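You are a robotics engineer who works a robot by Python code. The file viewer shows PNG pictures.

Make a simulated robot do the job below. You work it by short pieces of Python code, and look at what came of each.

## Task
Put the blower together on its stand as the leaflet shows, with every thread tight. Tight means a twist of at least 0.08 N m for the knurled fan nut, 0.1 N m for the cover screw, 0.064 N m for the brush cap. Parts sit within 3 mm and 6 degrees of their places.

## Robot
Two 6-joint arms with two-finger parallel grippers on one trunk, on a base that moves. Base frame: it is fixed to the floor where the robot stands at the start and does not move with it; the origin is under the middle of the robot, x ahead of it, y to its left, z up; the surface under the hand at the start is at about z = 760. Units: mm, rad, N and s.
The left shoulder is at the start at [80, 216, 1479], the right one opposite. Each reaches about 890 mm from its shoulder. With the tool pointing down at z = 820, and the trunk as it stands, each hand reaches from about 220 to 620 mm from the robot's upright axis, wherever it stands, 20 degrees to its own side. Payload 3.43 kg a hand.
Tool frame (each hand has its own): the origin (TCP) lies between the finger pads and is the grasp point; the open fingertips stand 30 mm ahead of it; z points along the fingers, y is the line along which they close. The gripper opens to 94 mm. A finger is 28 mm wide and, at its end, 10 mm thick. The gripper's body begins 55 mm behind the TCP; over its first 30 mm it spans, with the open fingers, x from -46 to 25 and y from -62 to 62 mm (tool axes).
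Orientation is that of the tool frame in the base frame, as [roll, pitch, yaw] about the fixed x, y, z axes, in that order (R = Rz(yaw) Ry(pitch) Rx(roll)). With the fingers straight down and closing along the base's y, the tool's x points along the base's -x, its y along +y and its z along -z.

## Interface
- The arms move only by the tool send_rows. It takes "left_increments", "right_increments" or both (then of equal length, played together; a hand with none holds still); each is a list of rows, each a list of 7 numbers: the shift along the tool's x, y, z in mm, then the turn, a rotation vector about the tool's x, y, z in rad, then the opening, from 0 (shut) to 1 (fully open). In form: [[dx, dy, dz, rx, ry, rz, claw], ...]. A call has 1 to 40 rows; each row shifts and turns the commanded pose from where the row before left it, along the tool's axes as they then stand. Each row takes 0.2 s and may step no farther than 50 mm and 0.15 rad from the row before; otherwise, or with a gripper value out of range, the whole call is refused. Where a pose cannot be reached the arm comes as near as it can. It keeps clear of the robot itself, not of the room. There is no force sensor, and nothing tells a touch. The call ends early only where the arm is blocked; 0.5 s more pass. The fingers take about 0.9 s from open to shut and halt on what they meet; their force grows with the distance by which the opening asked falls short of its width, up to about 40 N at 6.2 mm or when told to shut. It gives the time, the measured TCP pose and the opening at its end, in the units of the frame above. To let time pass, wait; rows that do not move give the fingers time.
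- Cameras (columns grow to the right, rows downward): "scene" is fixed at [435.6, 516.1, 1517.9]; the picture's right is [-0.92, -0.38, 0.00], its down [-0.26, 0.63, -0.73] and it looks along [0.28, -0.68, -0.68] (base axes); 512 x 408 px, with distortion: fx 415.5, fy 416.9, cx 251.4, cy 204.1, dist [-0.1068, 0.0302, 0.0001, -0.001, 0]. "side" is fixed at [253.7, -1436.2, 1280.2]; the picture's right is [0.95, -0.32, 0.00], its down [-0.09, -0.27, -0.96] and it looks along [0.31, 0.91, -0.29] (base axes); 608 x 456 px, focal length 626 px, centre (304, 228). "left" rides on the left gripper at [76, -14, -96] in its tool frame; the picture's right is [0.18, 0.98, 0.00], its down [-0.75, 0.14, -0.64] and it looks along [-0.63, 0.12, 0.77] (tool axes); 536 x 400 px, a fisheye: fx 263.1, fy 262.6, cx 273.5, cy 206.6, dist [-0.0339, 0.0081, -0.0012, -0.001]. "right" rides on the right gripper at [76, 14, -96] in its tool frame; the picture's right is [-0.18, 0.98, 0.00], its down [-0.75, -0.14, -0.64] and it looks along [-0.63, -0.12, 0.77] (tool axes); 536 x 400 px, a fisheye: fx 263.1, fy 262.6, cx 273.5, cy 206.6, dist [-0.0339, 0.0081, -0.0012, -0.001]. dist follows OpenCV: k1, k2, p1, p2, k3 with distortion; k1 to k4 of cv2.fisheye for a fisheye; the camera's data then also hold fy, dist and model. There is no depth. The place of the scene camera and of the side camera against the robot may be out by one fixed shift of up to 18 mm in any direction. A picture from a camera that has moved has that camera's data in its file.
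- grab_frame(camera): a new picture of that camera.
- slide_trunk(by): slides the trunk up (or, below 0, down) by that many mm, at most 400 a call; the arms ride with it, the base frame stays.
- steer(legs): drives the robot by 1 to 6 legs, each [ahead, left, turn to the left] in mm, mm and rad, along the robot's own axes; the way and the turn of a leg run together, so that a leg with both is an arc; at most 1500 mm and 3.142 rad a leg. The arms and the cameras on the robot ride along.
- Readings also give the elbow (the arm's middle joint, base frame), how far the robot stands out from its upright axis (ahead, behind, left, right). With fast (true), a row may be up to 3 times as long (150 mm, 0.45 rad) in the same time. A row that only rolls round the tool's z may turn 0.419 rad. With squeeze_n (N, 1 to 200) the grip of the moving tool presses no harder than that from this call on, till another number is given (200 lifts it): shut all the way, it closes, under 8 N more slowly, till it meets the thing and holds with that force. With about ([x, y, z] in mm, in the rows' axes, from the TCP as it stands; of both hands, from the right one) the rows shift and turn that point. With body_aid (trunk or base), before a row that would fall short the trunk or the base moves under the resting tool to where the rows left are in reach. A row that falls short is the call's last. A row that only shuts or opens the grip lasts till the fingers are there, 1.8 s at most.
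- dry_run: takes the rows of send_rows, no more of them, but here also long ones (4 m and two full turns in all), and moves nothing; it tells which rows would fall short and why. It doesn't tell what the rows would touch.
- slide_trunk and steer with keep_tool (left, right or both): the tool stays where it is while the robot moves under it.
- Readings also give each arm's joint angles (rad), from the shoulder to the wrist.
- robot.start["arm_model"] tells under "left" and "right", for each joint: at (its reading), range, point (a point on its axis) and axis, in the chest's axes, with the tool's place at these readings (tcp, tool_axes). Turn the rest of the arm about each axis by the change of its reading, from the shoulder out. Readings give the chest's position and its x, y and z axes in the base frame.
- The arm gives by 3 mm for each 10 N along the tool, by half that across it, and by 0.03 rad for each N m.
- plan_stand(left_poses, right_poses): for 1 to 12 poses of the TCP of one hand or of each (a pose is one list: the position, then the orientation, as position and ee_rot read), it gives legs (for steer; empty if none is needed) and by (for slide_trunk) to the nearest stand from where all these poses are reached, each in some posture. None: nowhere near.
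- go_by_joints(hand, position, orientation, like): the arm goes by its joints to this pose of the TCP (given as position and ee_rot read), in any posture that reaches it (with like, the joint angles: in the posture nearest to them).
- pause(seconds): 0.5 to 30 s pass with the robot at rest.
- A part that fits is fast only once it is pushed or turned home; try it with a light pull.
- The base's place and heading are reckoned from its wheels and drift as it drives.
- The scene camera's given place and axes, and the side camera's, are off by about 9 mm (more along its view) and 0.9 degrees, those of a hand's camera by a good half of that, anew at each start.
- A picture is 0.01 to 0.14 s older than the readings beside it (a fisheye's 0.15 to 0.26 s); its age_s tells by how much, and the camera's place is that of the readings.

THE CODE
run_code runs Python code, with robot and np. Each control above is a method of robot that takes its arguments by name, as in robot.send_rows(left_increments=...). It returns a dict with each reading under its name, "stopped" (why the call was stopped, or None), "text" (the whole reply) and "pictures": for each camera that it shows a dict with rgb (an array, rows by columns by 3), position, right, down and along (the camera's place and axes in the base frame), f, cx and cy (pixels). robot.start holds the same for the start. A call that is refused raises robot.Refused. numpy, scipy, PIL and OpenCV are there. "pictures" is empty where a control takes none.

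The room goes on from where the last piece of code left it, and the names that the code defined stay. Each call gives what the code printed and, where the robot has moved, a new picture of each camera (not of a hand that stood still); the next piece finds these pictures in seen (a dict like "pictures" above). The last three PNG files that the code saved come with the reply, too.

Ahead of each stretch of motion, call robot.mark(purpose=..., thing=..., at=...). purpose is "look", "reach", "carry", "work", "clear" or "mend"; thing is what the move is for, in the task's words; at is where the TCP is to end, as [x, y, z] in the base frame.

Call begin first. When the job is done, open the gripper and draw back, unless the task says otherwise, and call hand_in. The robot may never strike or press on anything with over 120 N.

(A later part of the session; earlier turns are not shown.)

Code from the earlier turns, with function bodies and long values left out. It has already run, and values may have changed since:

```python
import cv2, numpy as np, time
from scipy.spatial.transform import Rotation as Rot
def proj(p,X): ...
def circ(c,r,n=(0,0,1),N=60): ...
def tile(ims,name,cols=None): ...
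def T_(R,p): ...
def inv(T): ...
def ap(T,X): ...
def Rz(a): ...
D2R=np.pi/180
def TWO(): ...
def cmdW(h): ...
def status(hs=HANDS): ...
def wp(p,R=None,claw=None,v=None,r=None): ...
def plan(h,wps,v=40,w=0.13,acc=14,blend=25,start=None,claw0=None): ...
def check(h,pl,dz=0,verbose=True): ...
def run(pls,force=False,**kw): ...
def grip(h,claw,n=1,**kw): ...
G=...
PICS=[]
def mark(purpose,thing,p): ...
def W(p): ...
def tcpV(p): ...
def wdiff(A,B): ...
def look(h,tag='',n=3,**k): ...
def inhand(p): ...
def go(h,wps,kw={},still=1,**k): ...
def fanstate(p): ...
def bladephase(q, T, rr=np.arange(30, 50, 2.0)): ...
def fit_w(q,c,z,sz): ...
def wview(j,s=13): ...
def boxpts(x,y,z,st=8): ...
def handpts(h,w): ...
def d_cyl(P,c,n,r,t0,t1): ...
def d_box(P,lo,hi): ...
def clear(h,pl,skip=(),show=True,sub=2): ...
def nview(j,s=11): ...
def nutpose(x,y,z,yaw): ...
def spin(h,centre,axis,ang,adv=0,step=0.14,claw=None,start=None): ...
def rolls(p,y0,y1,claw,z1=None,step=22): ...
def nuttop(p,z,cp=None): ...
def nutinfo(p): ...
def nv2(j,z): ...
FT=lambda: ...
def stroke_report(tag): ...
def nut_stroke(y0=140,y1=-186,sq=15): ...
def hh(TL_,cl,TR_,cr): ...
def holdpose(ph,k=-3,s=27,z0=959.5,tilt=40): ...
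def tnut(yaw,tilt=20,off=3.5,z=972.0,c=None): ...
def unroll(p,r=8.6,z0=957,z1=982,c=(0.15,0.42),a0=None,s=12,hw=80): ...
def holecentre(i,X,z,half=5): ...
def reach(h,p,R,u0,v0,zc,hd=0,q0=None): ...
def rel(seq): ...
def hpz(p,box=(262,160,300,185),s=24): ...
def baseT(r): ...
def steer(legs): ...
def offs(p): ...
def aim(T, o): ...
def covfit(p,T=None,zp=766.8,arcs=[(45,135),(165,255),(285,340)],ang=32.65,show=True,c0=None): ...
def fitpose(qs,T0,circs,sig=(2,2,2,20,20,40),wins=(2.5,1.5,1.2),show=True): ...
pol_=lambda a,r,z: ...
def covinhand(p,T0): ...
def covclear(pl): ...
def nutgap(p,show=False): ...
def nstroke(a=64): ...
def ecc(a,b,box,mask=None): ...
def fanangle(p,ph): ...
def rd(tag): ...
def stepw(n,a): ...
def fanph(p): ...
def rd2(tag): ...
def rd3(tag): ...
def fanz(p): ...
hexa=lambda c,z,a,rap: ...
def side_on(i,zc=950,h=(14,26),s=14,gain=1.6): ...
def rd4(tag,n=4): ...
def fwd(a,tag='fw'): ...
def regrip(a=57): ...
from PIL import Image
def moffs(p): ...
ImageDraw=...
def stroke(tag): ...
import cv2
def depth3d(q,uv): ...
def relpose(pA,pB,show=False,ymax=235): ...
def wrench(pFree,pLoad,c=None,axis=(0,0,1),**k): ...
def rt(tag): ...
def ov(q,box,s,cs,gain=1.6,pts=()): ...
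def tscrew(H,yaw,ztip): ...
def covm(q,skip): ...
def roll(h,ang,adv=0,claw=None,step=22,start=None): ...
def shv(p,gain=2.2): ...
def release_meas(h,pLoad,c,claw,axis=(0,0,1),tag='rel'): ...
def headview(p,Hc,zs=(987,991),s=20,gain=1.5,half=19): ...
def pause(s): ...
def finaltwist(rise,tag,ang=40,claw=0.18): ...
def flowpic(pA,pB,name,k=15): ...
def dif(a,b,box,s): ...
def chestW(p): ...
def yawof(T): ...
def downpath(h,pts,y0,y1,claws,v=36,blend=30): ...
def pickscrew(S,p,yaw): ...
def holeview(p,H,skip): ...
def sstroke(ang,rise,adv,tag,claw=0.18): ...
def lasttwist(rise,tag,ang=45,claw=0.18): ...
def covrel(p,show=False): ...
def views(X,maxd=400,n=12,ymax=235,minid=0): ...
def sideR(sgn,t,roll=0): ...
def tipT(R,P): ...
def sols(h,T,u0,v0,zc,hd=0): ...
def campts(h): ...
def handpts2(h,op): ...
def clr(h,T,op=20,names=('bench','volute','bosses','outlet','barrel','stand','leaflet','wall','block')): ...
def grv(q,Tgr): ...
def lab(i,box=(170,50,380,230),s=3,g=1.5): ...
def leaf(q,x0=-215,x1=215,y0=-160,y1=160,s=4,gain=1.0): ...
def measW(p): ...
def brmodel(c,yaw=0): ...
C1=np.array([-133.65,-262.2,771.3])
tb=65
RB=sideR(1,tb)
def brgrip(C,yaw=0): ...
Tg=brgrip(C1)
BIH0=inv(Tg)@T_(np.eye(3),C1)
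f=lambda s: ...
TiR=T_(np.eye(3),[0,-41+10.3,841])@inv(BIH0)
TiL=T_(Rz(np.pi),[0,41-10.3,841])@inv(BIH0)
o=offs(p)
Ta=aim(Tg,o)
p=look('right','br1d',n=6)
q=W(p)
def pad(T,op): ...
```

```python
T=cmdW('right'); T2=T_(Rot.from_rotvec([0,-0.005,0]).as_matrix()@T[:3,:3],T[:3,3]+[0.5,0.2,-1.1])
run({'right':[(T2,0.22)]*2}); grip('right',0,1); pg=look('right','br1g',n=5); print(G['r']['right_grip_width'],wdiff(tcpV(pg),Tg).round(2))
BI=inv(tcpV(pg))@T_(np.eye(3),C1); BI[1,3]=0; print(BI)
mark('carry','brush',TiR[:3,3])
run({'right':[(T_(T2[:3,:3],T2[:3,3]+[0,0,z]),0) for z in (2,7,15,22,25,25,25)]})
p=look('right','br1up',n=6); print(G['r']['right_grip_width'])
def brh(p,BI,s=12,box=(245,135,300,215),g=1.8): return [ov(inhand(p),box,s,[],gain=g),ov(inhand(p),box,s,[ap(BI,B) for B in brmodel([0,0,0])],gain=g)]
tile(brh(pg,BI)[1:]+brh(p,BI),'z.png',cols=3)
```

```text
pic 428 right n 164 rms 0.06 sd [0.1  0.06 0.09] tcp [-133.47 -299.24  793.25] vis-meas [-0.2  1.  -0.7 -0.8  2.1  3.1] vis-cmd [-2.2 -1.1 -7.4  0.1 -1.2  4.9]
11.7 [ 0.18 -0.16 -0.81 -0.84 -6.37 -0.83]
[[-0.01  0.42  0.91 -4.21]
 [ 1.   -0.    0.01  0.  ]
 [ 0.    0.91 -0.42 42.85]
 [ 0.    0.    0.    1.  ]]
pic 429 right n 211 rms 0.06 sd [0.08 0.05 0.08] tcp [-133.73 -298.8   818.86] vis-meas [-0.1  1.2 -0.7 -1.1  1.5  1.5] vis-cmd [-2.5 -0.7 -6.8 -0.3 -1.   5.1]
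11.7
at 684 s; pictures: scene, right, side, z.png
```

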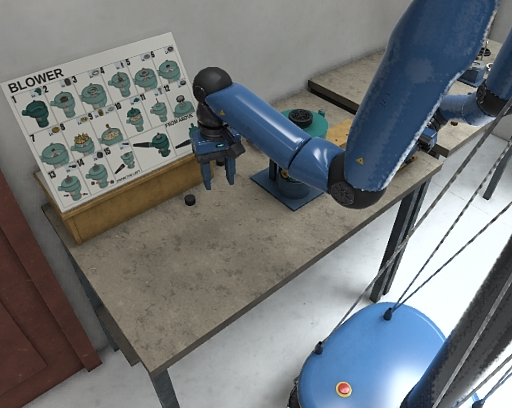

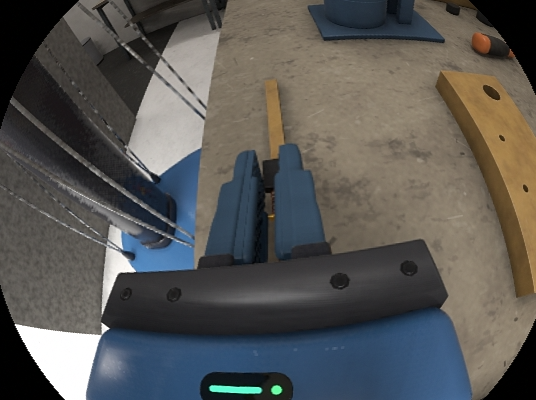

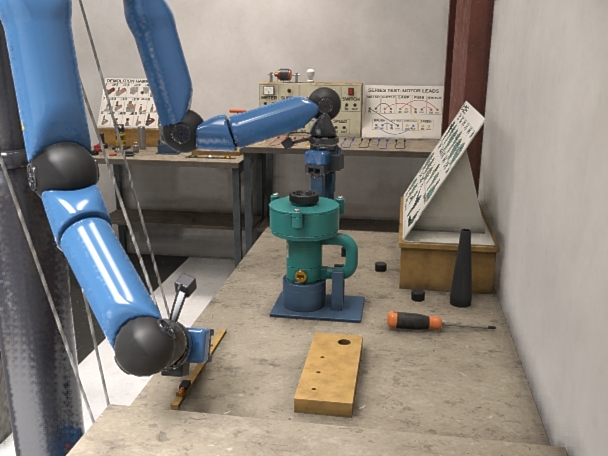

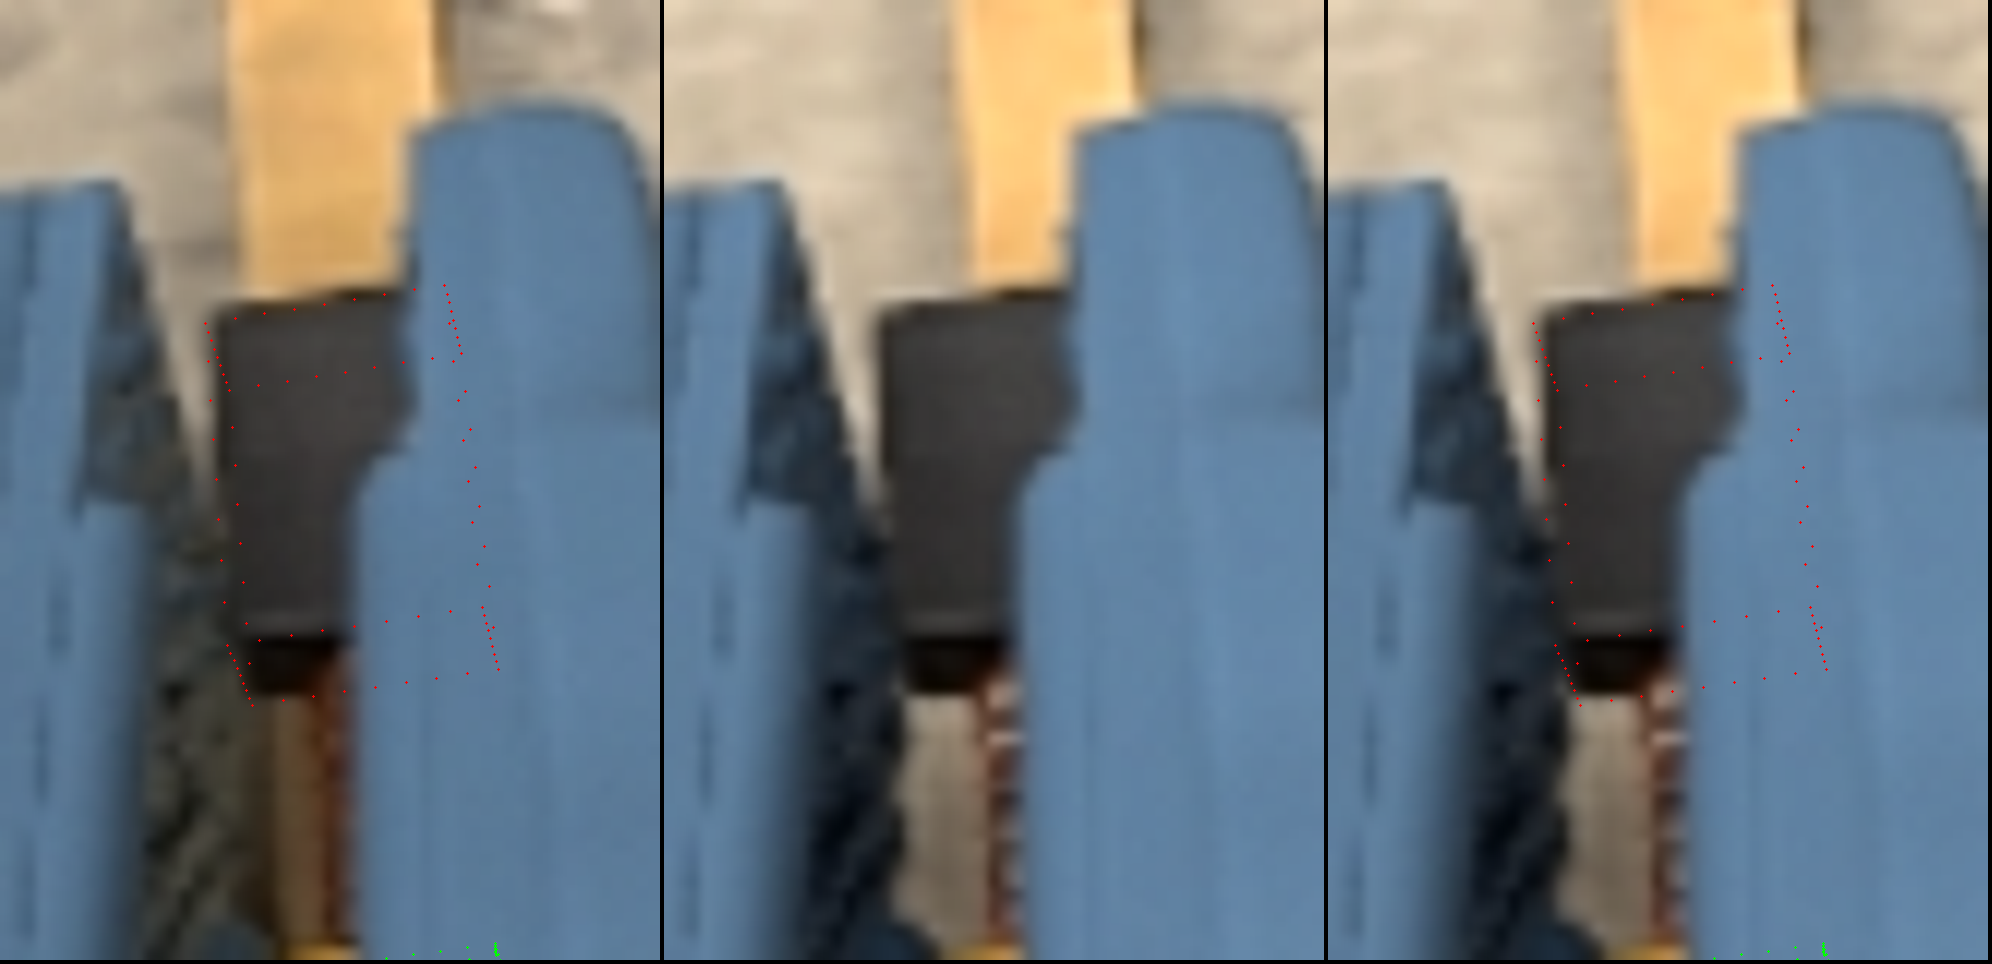

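```python
BI[1,3]=0.25
HR=np.array([-0.2,-40.6,840.9])
o=np.array([-2.3,-0.7,-5,0,1,5]); Ta=aim(T_(np.eye(3),HR+[0,-14,0])@inv(BI),o)
pl=plan('right',[wp(Ta[:3,3]+[-12,-55,0],Ta[:3,:3],0),wp(Ta[:3,3],Ta[:3,:3],0,v=20)],v=34,blend=35); check('right',pl); print(min((clr('right',A,12).items() for A,_ in pl[-3:]),key=len))
run({'right':pl+[pl[-1]]*4})
p=look('right','br1pre',n=8); q=W(p); Tb=tcpV(p)@BI; print(Tb[:3,3]-HR,wdiff(Tb,np.eye(4))[3:].round(1))
def holdm(Hc,sg):
    g=np.linspace(-1,1,12); slot=np.array([[6.6*a,0,s*3.6] for a in g for s in (-1,1)]+[[6.6*s,0,a*3.6] for a in g[::2] for s in (-1,1)])
    return [circ(Hc,10,n=(0,1,0),N=50),slot+Hc]
def hv(p,Hc,BI=None,sg=1,s=12,g=1.7,half=(36,42)):
    q=W(p); u=np.array(proj(q,np.array([Hc]))).ravel().round().astype(int); box=(u[0]-half[0],u[1]-half[1]+12,u[0]+half[0],u[1]+half[1]+12)
    return [ov(q,box,s,[],gain=g),ov(q,box,s,holdm(Hc,sg)+([ap(tcpV(p)@BI,brmodel([0,0,0])[0])] if BI is not None else []),gain=g)]
tile(hv(p,HR,BI),'z.png')
```

```text
right rows 11 worst margin,joint,row (np.float64(0.072), 5, 0) err 0.0 end q [ 0.05  0.13  0.    1.12  1.14 -1.47  1.25]
dict_items([])
pic 430 right n 152 rms 0.05 sd [0.14 0.09 0.06] tcp [ -1.7  -90.89 859.92] vis-meas [-0.7  0.4 -0.3 -0.1  2.4  3. ] vis-cmd [-3.4  0.  -7.9  0.6  1.4  4.9]
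[ -1.08 -13.24  -2.91] [ 0.6  0.4 -0.1]
at 688 s; pictures: scene, right, side, z.png
```

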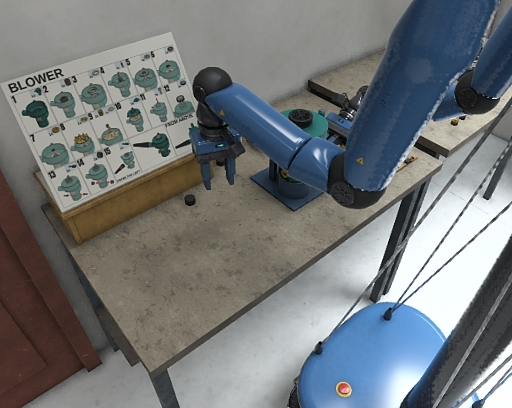

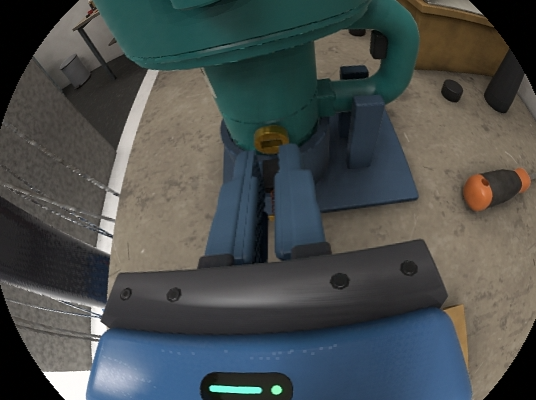

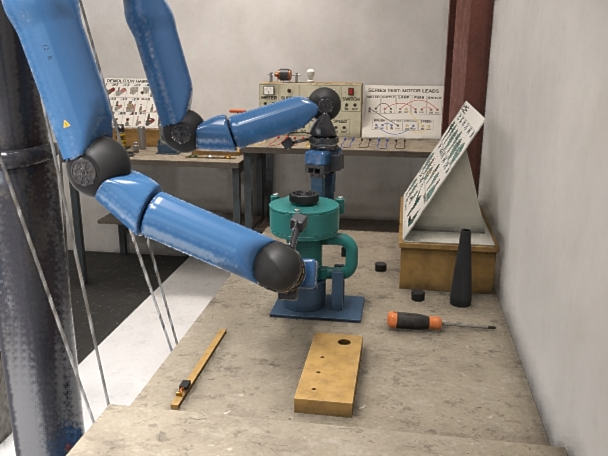

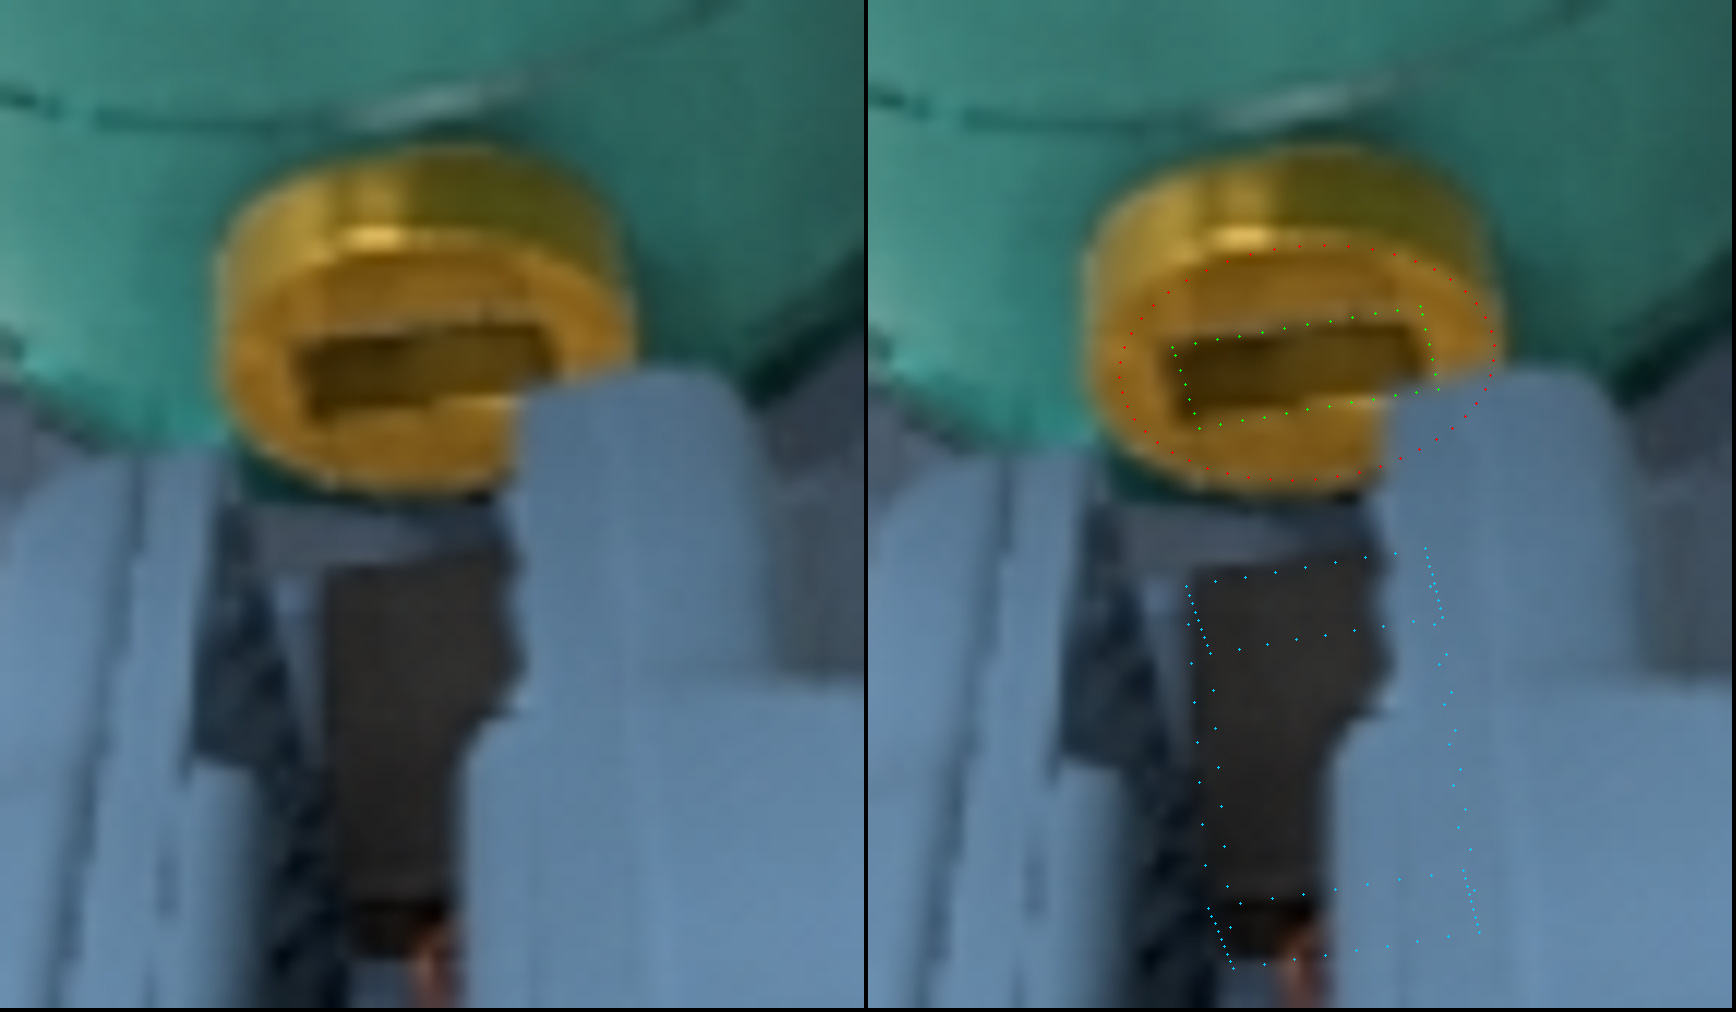

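```python
PI={x['id']:x for x in PICS}
def planeview(q,c,sg,half=15,s=12,gain=1.5):
    xs=np.arange(-half,half,1/s)+0.5/s; X=np.array(c)+xs[None,:,None]*np.array([sg,0,0.])-xs[:,None,None]*np.array([0,0,1.])
    uv=np.array(proj(q,X.reshape(-1,3))).reshape(len(xs),len(xs),2).astype(np.float32)
    return np.clip(cv2.remap(q['f32'].astype(np.float32),uv[...,0],uv[...,1],cv2.INTER_CUBIC)*gain,0,255).astype(np.uint8)
def cands(Hc,sg):
    out=[]
    for i,p in PI.items():
        if p['cam'] not in ('left','right') or 'T' not in p: continue
        try: q=W(p)
        except Exception: continue
        d=np.array(q['position'])-Hc; 
        if -sg*d[1]<60 or np.linalg.norm(d)>480 or abs(d[0])>1.2*abs(d[1]): continue
        u=np.array(proj(q,np.array([Hc]))).ravel()
        if not(12<u[1]<235 and 20<u[0]<515) or (-d)@q['along']/np.linalg.norm(d)<0.45: continue
        im=planeview(q,Hc,sg,11,3,1.0).astype(float); br=((im[...,0]>im[...,2]*1.8)&(im[...,0]>im[...,1]*1.1)).mean()
        if br>0.45: out.append((i,round(d[2]/abs(d[1]),2),round(d[0]/abs(d[1]),2),int(np.linalg.norm(d)),round(br,2)))
    return out
cR=cands(HR,1); print(cR); HL=np.array([0,41.0,840.9]); cL=cands(HL,-1); print(cL)
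```

```text
[(27, np.float64(1.12), np.float64(-0.02), 257, np.float64(0.85)), (29, np.float64(0.88), np.float64(0.01), 224, np.float64(0.85)), (30, np.float64(0.87), np.float64(0.01), 223, np.float64(0.85)), (108, np.float64(1.51), np.float64(-0.61), 243, np.float64(0.86)), (110, np.float64(1.46), np.float64(-0.62), 230, np.float64(0.87)), (112, np.float64(1.44), np.float64(-0.63), 227, np.float64(0.87)), (114, np.float64(1.44), np.float64(-0.63), 227, np.float64(0.87)), (116, np.float64(1.44), np.float64(-0.63), 227, np.float64(0.87)), (118, np.float64(1.44), np.float64(-0.63), 227, np.float64(0.87)), (121, np.float64(1.44), np.float64(-0.63), 228, np.float64(0.86)), (128, np.float64(1.44), np.float64(-0.62), 227, np.float64(0.88)), (130, np.float64(1.44), np.float64(-0.62), 227, np.float64(0.87)), (132, np.float64(1.44), np.float64(-0.62), 227, np.float64(0.86)), (134, np.float64(1.44), np.float64(-0.62), 227, np.float64(0.86)), (135, np.float64(1.44), np.float64(-0.62), 227, np.float64(0.87)), (137, np.float64(1.45), np.float64(-0.62), 227, np.float64(0.87)), (139, np.float64(1.45), np.float64(-0.63), 227, np.float64(0.87)), (141, np.float64(1.45), np.float64(-0.63), 227, np.float64(0.86)), (143, np.float64(1.45), np.float64(-0.62), 228, np.float64(0.87)), (145, np.float64(1.45), np.float64(-0.62), 227, np.float64(0.86)), (147, np.float64(1.45), np.float64(-0.62), 227, np.float64(0.86)), (149, np.float64(1.45), np.float64(-0.62), 227, np.float64(0.86)), (284, np.float64(1.77), np.float64(-1.11), 230, np.float64(0.85)), (286, np.float64(1.77), np.float64(-1.1), 229, np.float64(0.86)), (288, np.float64(1.8), np.float64(-1.11), 229, np.float64(0.84)), (290, np.float64(1.8), np.float64(-1.11), 229, np.float64(0.84)), (292, np.float64(1.82), np.float64(-1.12), 228, np.float64(0.77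)), (294, np.float64(1.82), np.float64(-1.12), 227, np.float64(0.77)), (296, np.float64(1.83), np.float64(-1.13), 228, np.float64(0.79)), (298, np.float64(1.83), np.float64(-1.13), 228, np.float64(0.79)), (300, np.float64(1.83), np.float64(-1.12), 227, np.float64(0.76)), (302, np.float64(1.82), np.float64(-1.12), 228, np.float64(0.79)), (304, np.float64(1.81), np.float64(-1.12), 228, np.float64(0.8)), (306, np.float64(1.82), np.float64(-1.12), 228, np.float64(0.8)), (308, np.float64(1.82), np.float64(-1.13), 228, np.float64(0.79)), (310, np.float64(1.81), np.float64(-1.12), 228, np.float64(0.8)), (312, np.float64(1.83), np.float64(-1.11), 226, np.float64(0.81)), (314, np.float64(1.82), np.float64(-1.12), 228, np.float64(0.8)), (316, np.float64(1.82), np.float64(-1.1), 226, np.float64(0.79)), (318, np.float64(1.82), np.float64(-1.12), 228, np.float64(0.8)), (320, np.float64(1.82), np.float64(-1.12), 226, np.float64(0.78)), (322, np.float64(1.82), np.float64(-1.12), 227, np.float64(0.78)), (324, np.float64(1.82), np.float64(-1.12), 227, np.float64(0.77)), (326, np.float64(1.83), np.float64(-1.13), 228, np.float64(0.78)), (328, np.float64(1.83), np.float64(-1.12), 228, np.float64(0.78)), (330, np.float64(1.82), np.float64(-1.12), 228, np.float64(0.8)), (332, np.float64(1.83), np.float64(-1.13), 228, np.float64(0.79)), (334, np.float64(1.84), np.float64(-1.12), 227, np.float64(0.78)), (335, np.float64(1.8), np.float64(-1.11), 228, np.float64(0.82)), (430, np.float64(1.23), np.float64(0.13), 169, np.float64(0.72))]
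[(21, np.float64(1.41), np.float64(-0.97), 354, np.float64(0.87)), (34, np.float64(1.4), np.float64(-0.97), 353, np.float64(0.84)), (107, np.float64(3.35), np.float64(-0.67), 233, np.float64(0.5)), (109, np.float64(3.34), np.float64(-0.67), 233, np.float64(0.52)), (111, np.float64(3.34), np.float64(-0.67), 233, np.float64(0.51)), (113, np.float64(3.31), np.float64(-0.67), 233, np.float64(0.52)), (136, np.float64(3.14), np.float64(-0.48), 232, np.float64(0.66)), (138, np.float64(2.93), np.float64(0.07), 231, np.float64(0.74)), (140, np.float64(3.3), np.float64(0.68), 233, np.float64(0.61)), (171, np.float64(2.99), np.float64(-0.26), 230, np.float64(0.76)), (173, np.float64(2.97), np.float64(-0.09), 230, np.float64(0.75)), (175, np.float64(3.0), np.float64(0.18), 230, np.float64(0.71)), (177, np.float64(3.31), np.float64(0.63), 232, np.float64(0.58)), (187, np.float64(3.01), np.float64(-0.25), 230, np.float64(0.71)), (189, np.float64(2.96), np.float64(-0.1), 230, np.float64(0.73)), (191, np.float64(3.04), np.float64(0.08), 230, np.float64(0.5)), (193, np.float64(3.02), np.float64(0.23), 230, np.float64(0.66)), (195, np.float64(3.04), np.float64(0.38), 230, np.float64(0.76)), (197, np.float64(3.16), np.float64(0.53), 231, np.float64(0.65)), (199, np.float64(3.34), np.float64(0.72), 232, np.float64(0.62)), (209, np.float64(3.2), np.float64(0.52), 234, np.float64(0.63)), (211, np.float64(3.49), np.float64(0.8), 235, np.float64(0.55)), (213, np.float64(3.27), np.float64(0.6), 234, np.float64(0.59)), (215, np.float64(3.47), np.float64(0.78), 235, np.float64(0.53)), (217, np.float64(3.26), np.float64(0.59), 235, np.float64(0.56)), (227, np.float64(2.98), np.float64(0.09), 234, np.float64(0.71)), (229, np.float64(3.05), np.float64(0.27), 234, np.float64(0.71)), (231, np.float64(3.16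), np.float64(0.46), 235, np.float64(0.63)), (233, np.float64(3.34), np.float64(0.67), 235, np.float64(0.58)), (243, np.float64(2.94), np.float64(0.02), 234, np.float64(0.7)), (245, np.float64(2.94), np.float64(0.03), 234, np.float64(0.7)), (247, np.float64(2.96), np.float64(-0.08), 234, np.float64(0.72)), (249, np.float64(2.96), np.float64(0.02), 234, np.float64(0.73)), (251, np.float64(2.96), np.float64(0.01), 234, np.float64(0.73)), (253, np.float64(3.01), np.float64(-0.3), 234, np.float64(0.74)), (255, np.float64(2.95), np.float64(0.01), 234, np.float64(0.72)), (257, np.float64(3.07), np.float64(0.35), 234, np.float64(0.72)), (259, np.float64(3.27), np.float64(0.62), 235, np.float64(0.59)), (269, np.float64(2.98), np.float64(-0.25), 234, np.float64(0.72)), (273, np.float64(3.2), np.float64(0.55), 236, np.float64(0.64)), (275, np.float64(2.94), np.float64(-0.25), 235, np.float64(0.73)), (277, np.float64(2.97), np.float64(-0.26), 235, np.float64(0.74)), (279, np.float64(3.0), np.float64(-0.26), 237, np.float64(0.72)), (281, np.float64(2.96), np.float64(-0.26), 235, np.float64(0.72)), (283, np.float64(2.96), np.float64(-0.26), 235, np.float64(0.72)), (285, np.float64(2.96), np.float64(-0.26), 235, np.float64(0.72)), (287, np.float64(2.96), np.float64(-0.26), 235, np.float64(0.73)), (303, np.float64(3.06), np.float64(-0.22), 235, np.float64(0.51)), (305, np.float64(3.07), np.float64(0.33), 235, np.float64(0.61)), (319, np.float64(2.99), np.float64(0.0), 234, np.float64(0.59)), (321, np.float64(3.01), np.float64(0.22), 235, np.float64(0.61)), (323, np.float64(3.14), np.float64(0.46), 236, np.float64(0.47)), (425, np.float64(1.19), np.float64(-0.3), 337, np.float64(0.85))]
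at 688 s; pictures: none, as the robot has not moved
```

```python
pl_=look('left','holdL',n=10); PI={x['id']:x for x in PICS}
def brasscentre(q,Hc,sg):
    im=planeview(q,Hc,sg,15,12,1.0).astype(float); g=im.sum(2); yy,xx=np.indices(g.shape); x=(xx+0.5)/12-15; z=15-(yy+0.5)/12
    ring=(np.hypot(x,z)<9.5)&(abs(z)>5); ref=np.median(g[ring]); m=(abs(x)<8.3)&(abs(z)<5.6)
    w=np.clip((0.85*ref-g)/(0.25*ref),0,1)*m
    return (w*x).sum()/w.sum()*sg,(w*z).sum()/w.sum(),w.sum()/144
ims=[]
for Hc,sg,ids in ((HR,1,(29,30,27,110,145,284,335,430,124)),(HL,-1,(21,34,138,249,425,pl_['id']))):
    for i in ids:
        q=W(PI[i]); d=np.array(q['position'])-Hc; x,z,a=brasscentre(q,Hc,sg)
        print(i,'slope z %.2f u %.2f'%(d[2]/abs(d[1]),d[0]/abs(d[1])),'du %.2f dz %.2f area %.0f'%(x,z,a))
        im=Image.fromarray(planeview(q,Hc,sg)); dr=ImageDraw.Draw(im); dr.rectangle([180-79,180-42,180+79,180+42],outline=(0,255,0)); dr.ellipse([180-132,180-132,180+132,180+132],outline=(255,0,0)); dr.text((3,3),str(i),fill=(255,255,0)); ims.append(np.array(im))
tile(ims,'z.png',cols=5)
```

```text
pic 431 left n 299 rms 0.06 sd [0.08 0.1  0.05] tcp [  9.21 243.36 942.93] vis-meas [-0.9  0.2 -0.4 -1.6 -0.9  0.4] vis-cmd [-0.8  3.4  2.9  6.2 -0.3 -1.5]
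29 slope z 0.88 u 0.01 du -0.03 dz 0.19 area 98
30 slope z 0.87 u 0.01 du -0.11 dz 0.19 area 98
27 slope z 1.12 u -0.02 du -0.37 dz -0.29 area 90
110 slope z 1.46 u -0.62 du 0.60 dz -0.91 area 95
145 slope z 1.45 u -0.62 du 0.88 dz -0.94 area 95
284 slope z 1.77 u -1.11 du 1.48 dz -1.04 area 82
335 slope z 1.80 u -1.11 du 1.42 dz 0.03 area 88
430 slope z 1.23 u 0.13 du -1.43 dz 0.35 area 71
124 slope z 0.38 u 0.15 du 0.07 dz 0.83 area 90
21 slope z 1.41 u -0.97 du 0.87 dz -0.28 area 99
34 slope z 1.40 u -0.97 du 0.95 dz 0.09 area 112
138 slope z 2.93 u 0.07 du -5.50 dz -2.16 area 4
249 slope z 2.96 u 0.02 du 2.04 dz -1.63 area 11
425 slope z 1.19 u -0.30 du 1.59 dz -0.98 area 93
431 slope z 0.91 u -0.30 du 1.52 dz -0.40 area 106
at 688 s; pictures: z.png
```

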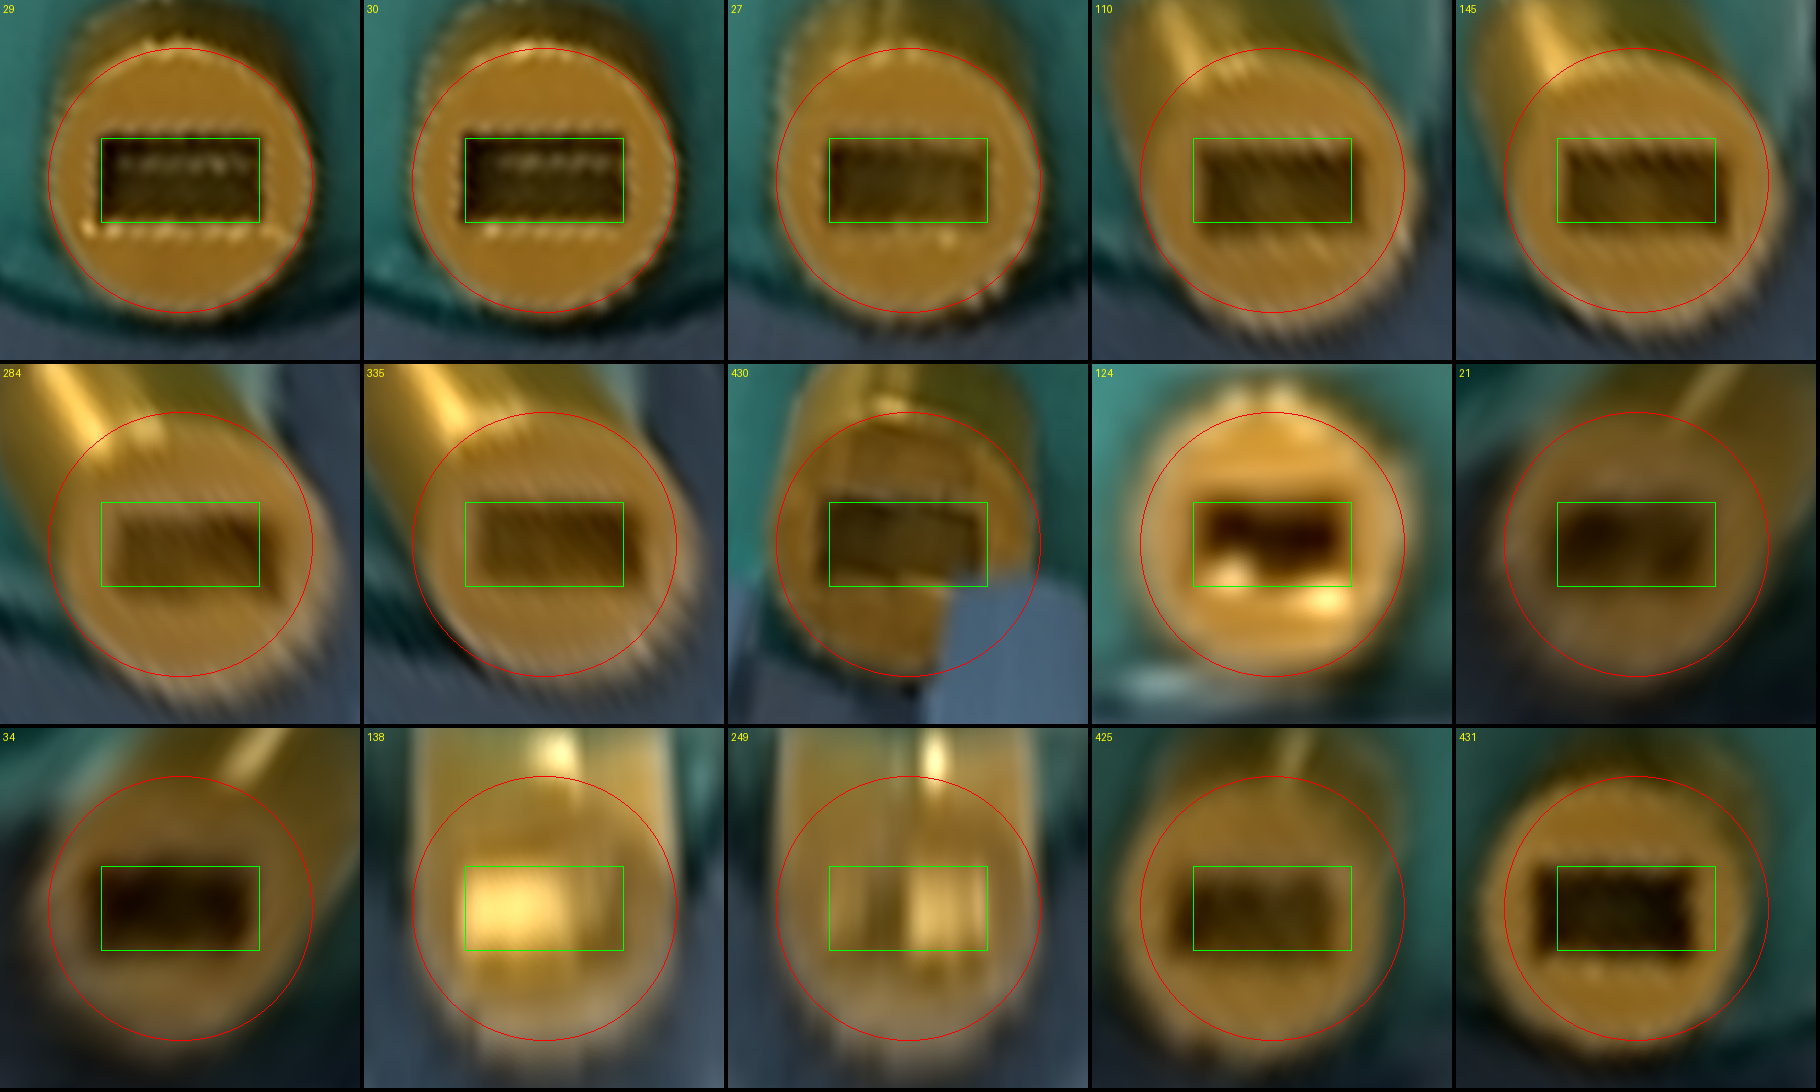

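```python
HR=np.array([-0.75,-41.4,842.15]); HL=np.array([1.0,42.8,842.15]); RH=Rz(-1.2*D2R); AH=RH@[0,1,0]
o=offs(p); Ta=aim(T_(RH,HR-2.2*AH)@inv(BI),o)
go('right',[wp(Ta[:3,3],Ta[:3,:3],0)],v=5,still=5)
p=look('right','br1m',n=8); Tb=tcpV(p)@BI; print((Tb[:3,3]-HR).round(2),wdiff(Tb,T_(RH,HR))[3:].round(1))
def holdm(Hc,sg):
    g=np.linspace(-1,1,12); slot=np.array([[6.6*a,0,s*3.5] for a in g for s in (-1,1)]+[[6.6*s,0,a*3.5] for a in g[::2] for s in (-1,1)])
    return [circ(Hc,11,n=AH,N=50),slot@RH.T+Hc]
tile(hv(p,HR,BI,s=14,half=(32,36)),'z.png')
```

```text
pic 432 right n 82 rms 0.04 sd [0.2  0.15 0.1 ] tcp [ -1.23 -81.01 863.96] vis-meas [-0.3  0.2 -1.4  0.8  1.4 -0. ] vis-cmd [-2.6 -0.3 -8.1  0.2  3.7  3.1]
[ 0.73 -2.6  -0.16] [-0.5  2.3 -1.9]
at 689 s; pictures: scene, right, side, z.png
```

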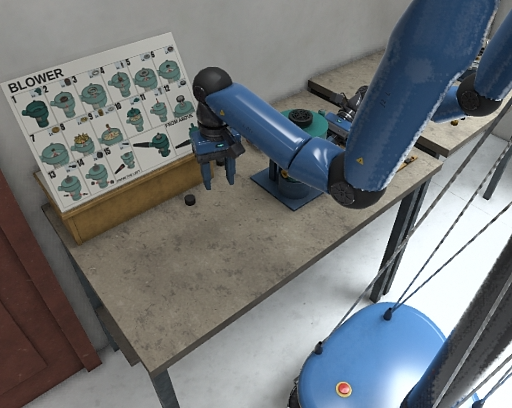

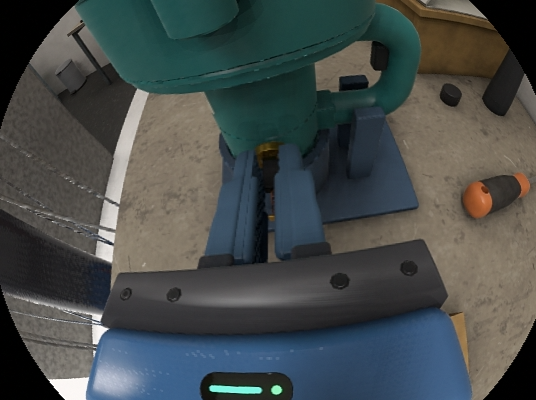

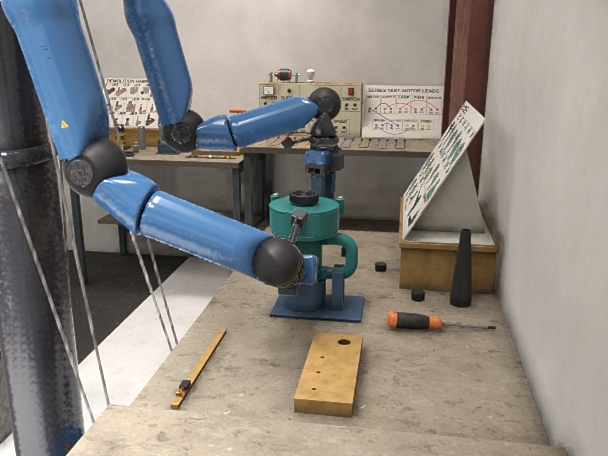

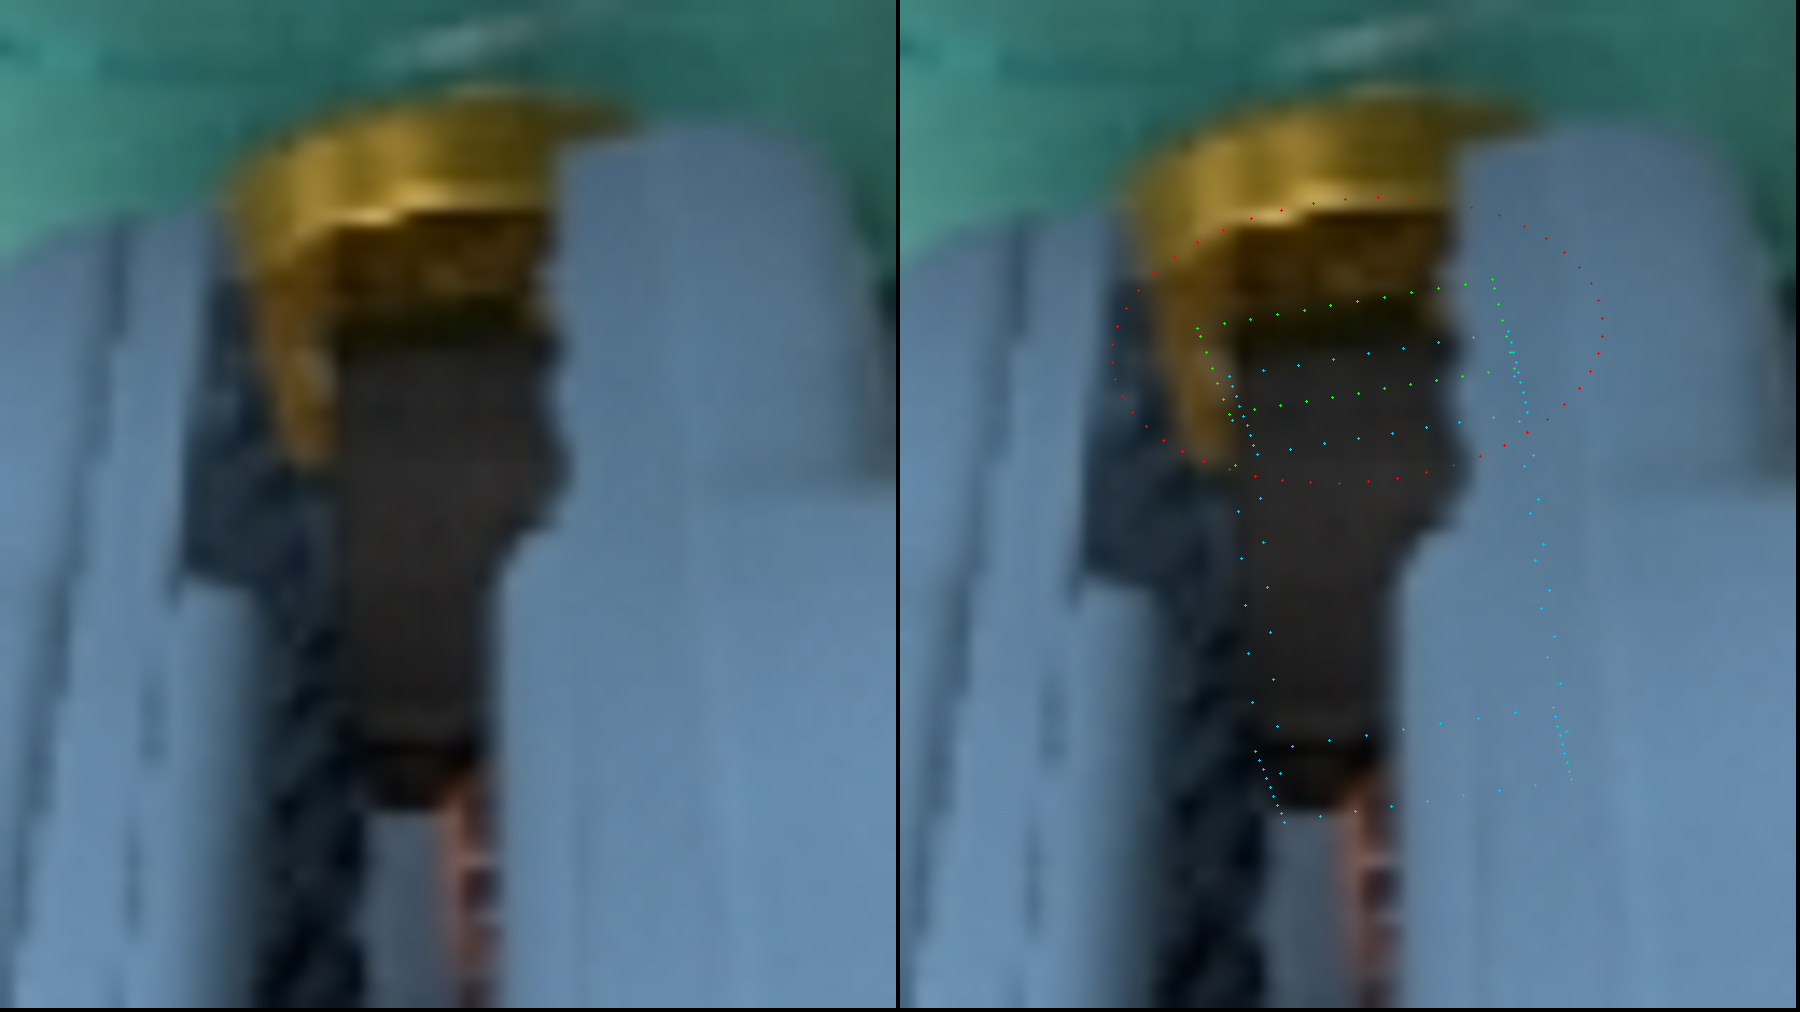

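```python
T=cmdW('right'); R=T[:3,:3]; P=T[:3,3]+[-0.65,0,0.15]
run({'right':[(T_(R,P+AH*d),0) for d in (0.3,1,2,3,4.2,5.4,5.4,5.4,5.4)]})
p=look('right','br1in',n=8); Tb=tcpV(p)@BI; print((Tb[:3,3]-HR).round(2),wdiff(Tb,T_(RH,HR))[3:].round(1),G['r']['right_grip_width'])
tile(hv(p,HR,BI,s=14,half=(32,36),g=2.2),'z.png')
```

```text
pic 433 right n 93 rms 0.04 sd [0.2  0.15 0.08] tcp [ -2.21 -75.53 863.9 ] vis-meas [-0.8  0.6 -1.   1.6  1.4 -0.7] vis-cmd [-3.1 -0.3 -8.3 -3.   4.2  3.4]
[-0.26  2.81 -0.34] [-3.6  2.8 -1.6] 11.7
at 691 s; pictures: scene, right, side, z.png
```

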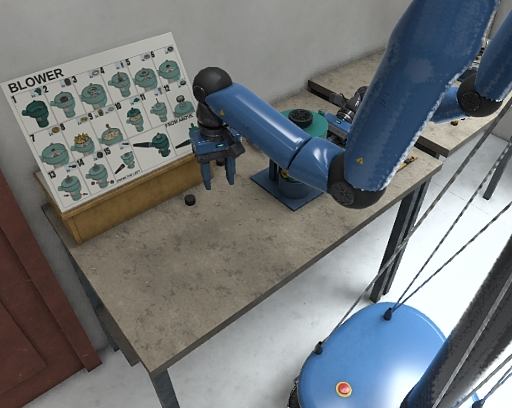

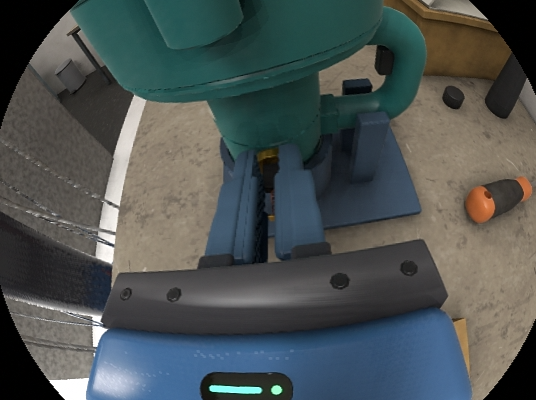

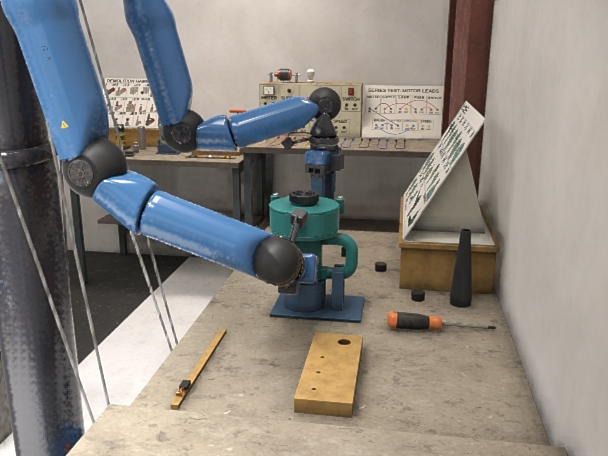

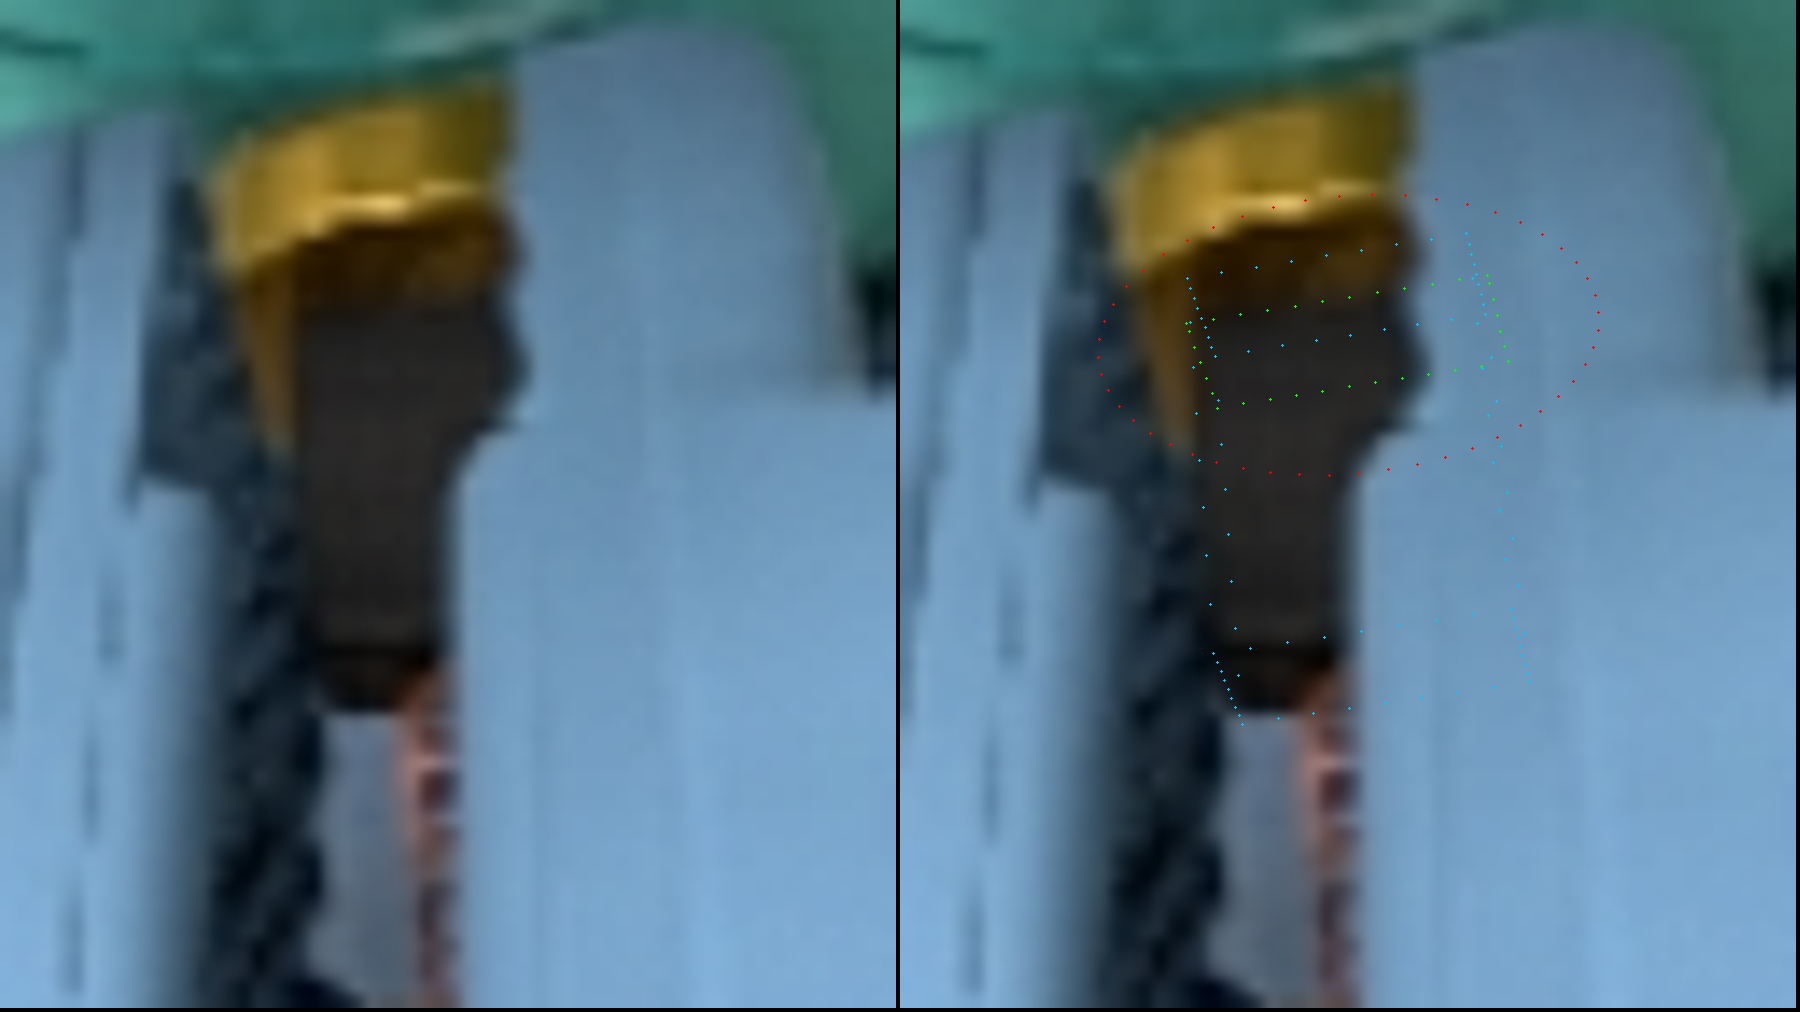

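```python
T=cmdW('right'); R=T[:3,:3]; P=T[:3,3]+[0.15,0,0.15]
run({'right':[(T_(R,P+AH*d),0) for d in (1.5,4,6,6.8,6.8)]})
grip('right',0.19,1); p1=look('right','br1rel',n=5)
P1=P+AH*6.8; mark('work','brush',P1-AH*5)
run({'right':[(T_(R,P1-AH*d-[0,0,z]),0.19) for d,z in ((3,0),(10,0.5),(19,2),(27,4),(30,5),(30,5),(30,5))]})
p2=look('right','br1back',n=6)
def brv(p,Hc,dep,sg=1,s=10,g=2.0):
    q=W(p); u=np.array(proj(q,np.array([Hc]))).ravel().round().astype(int); box=(u[0]-30,u[1]-22,u[0]+30,u[1]+72)
    Tb=T_(RH@Rz(0 if sg>0 else np.pi),Hc+sg*AH*dep); return ov(q,box,s,holdm(Hc,sg)+[ap(Tb,B) for B in brmodel([0,0,0])],gain=g)
tile([brv(p1,HR,9.6),brv(p2,HR,9.6)],'z.png')
```

```text
pic 434 right n 103 rms 0.05 sd [0.19 0.16 0.07] tcp [ -1.47 -68.49 864.87] vis-meas [-1.1  1.5 -0.8  0.4  0.9 -0.4] vis-cmd [-2.6 -0.  -7.5 -4.2  3.7  3.6]
pic 435 right n 127 rms 0.05 sd [0.14 0.09 0.08] tcp [ -2.93 -99.06 859.16] vis-meas [-0.6  0.8 -1.4  1.4  1.8  1. ] vis-cmd [-3.4 -0.6 -8.2 -2.2  4.5  3. ]
at 695 s; pictures: scene, right, side, z.png
```

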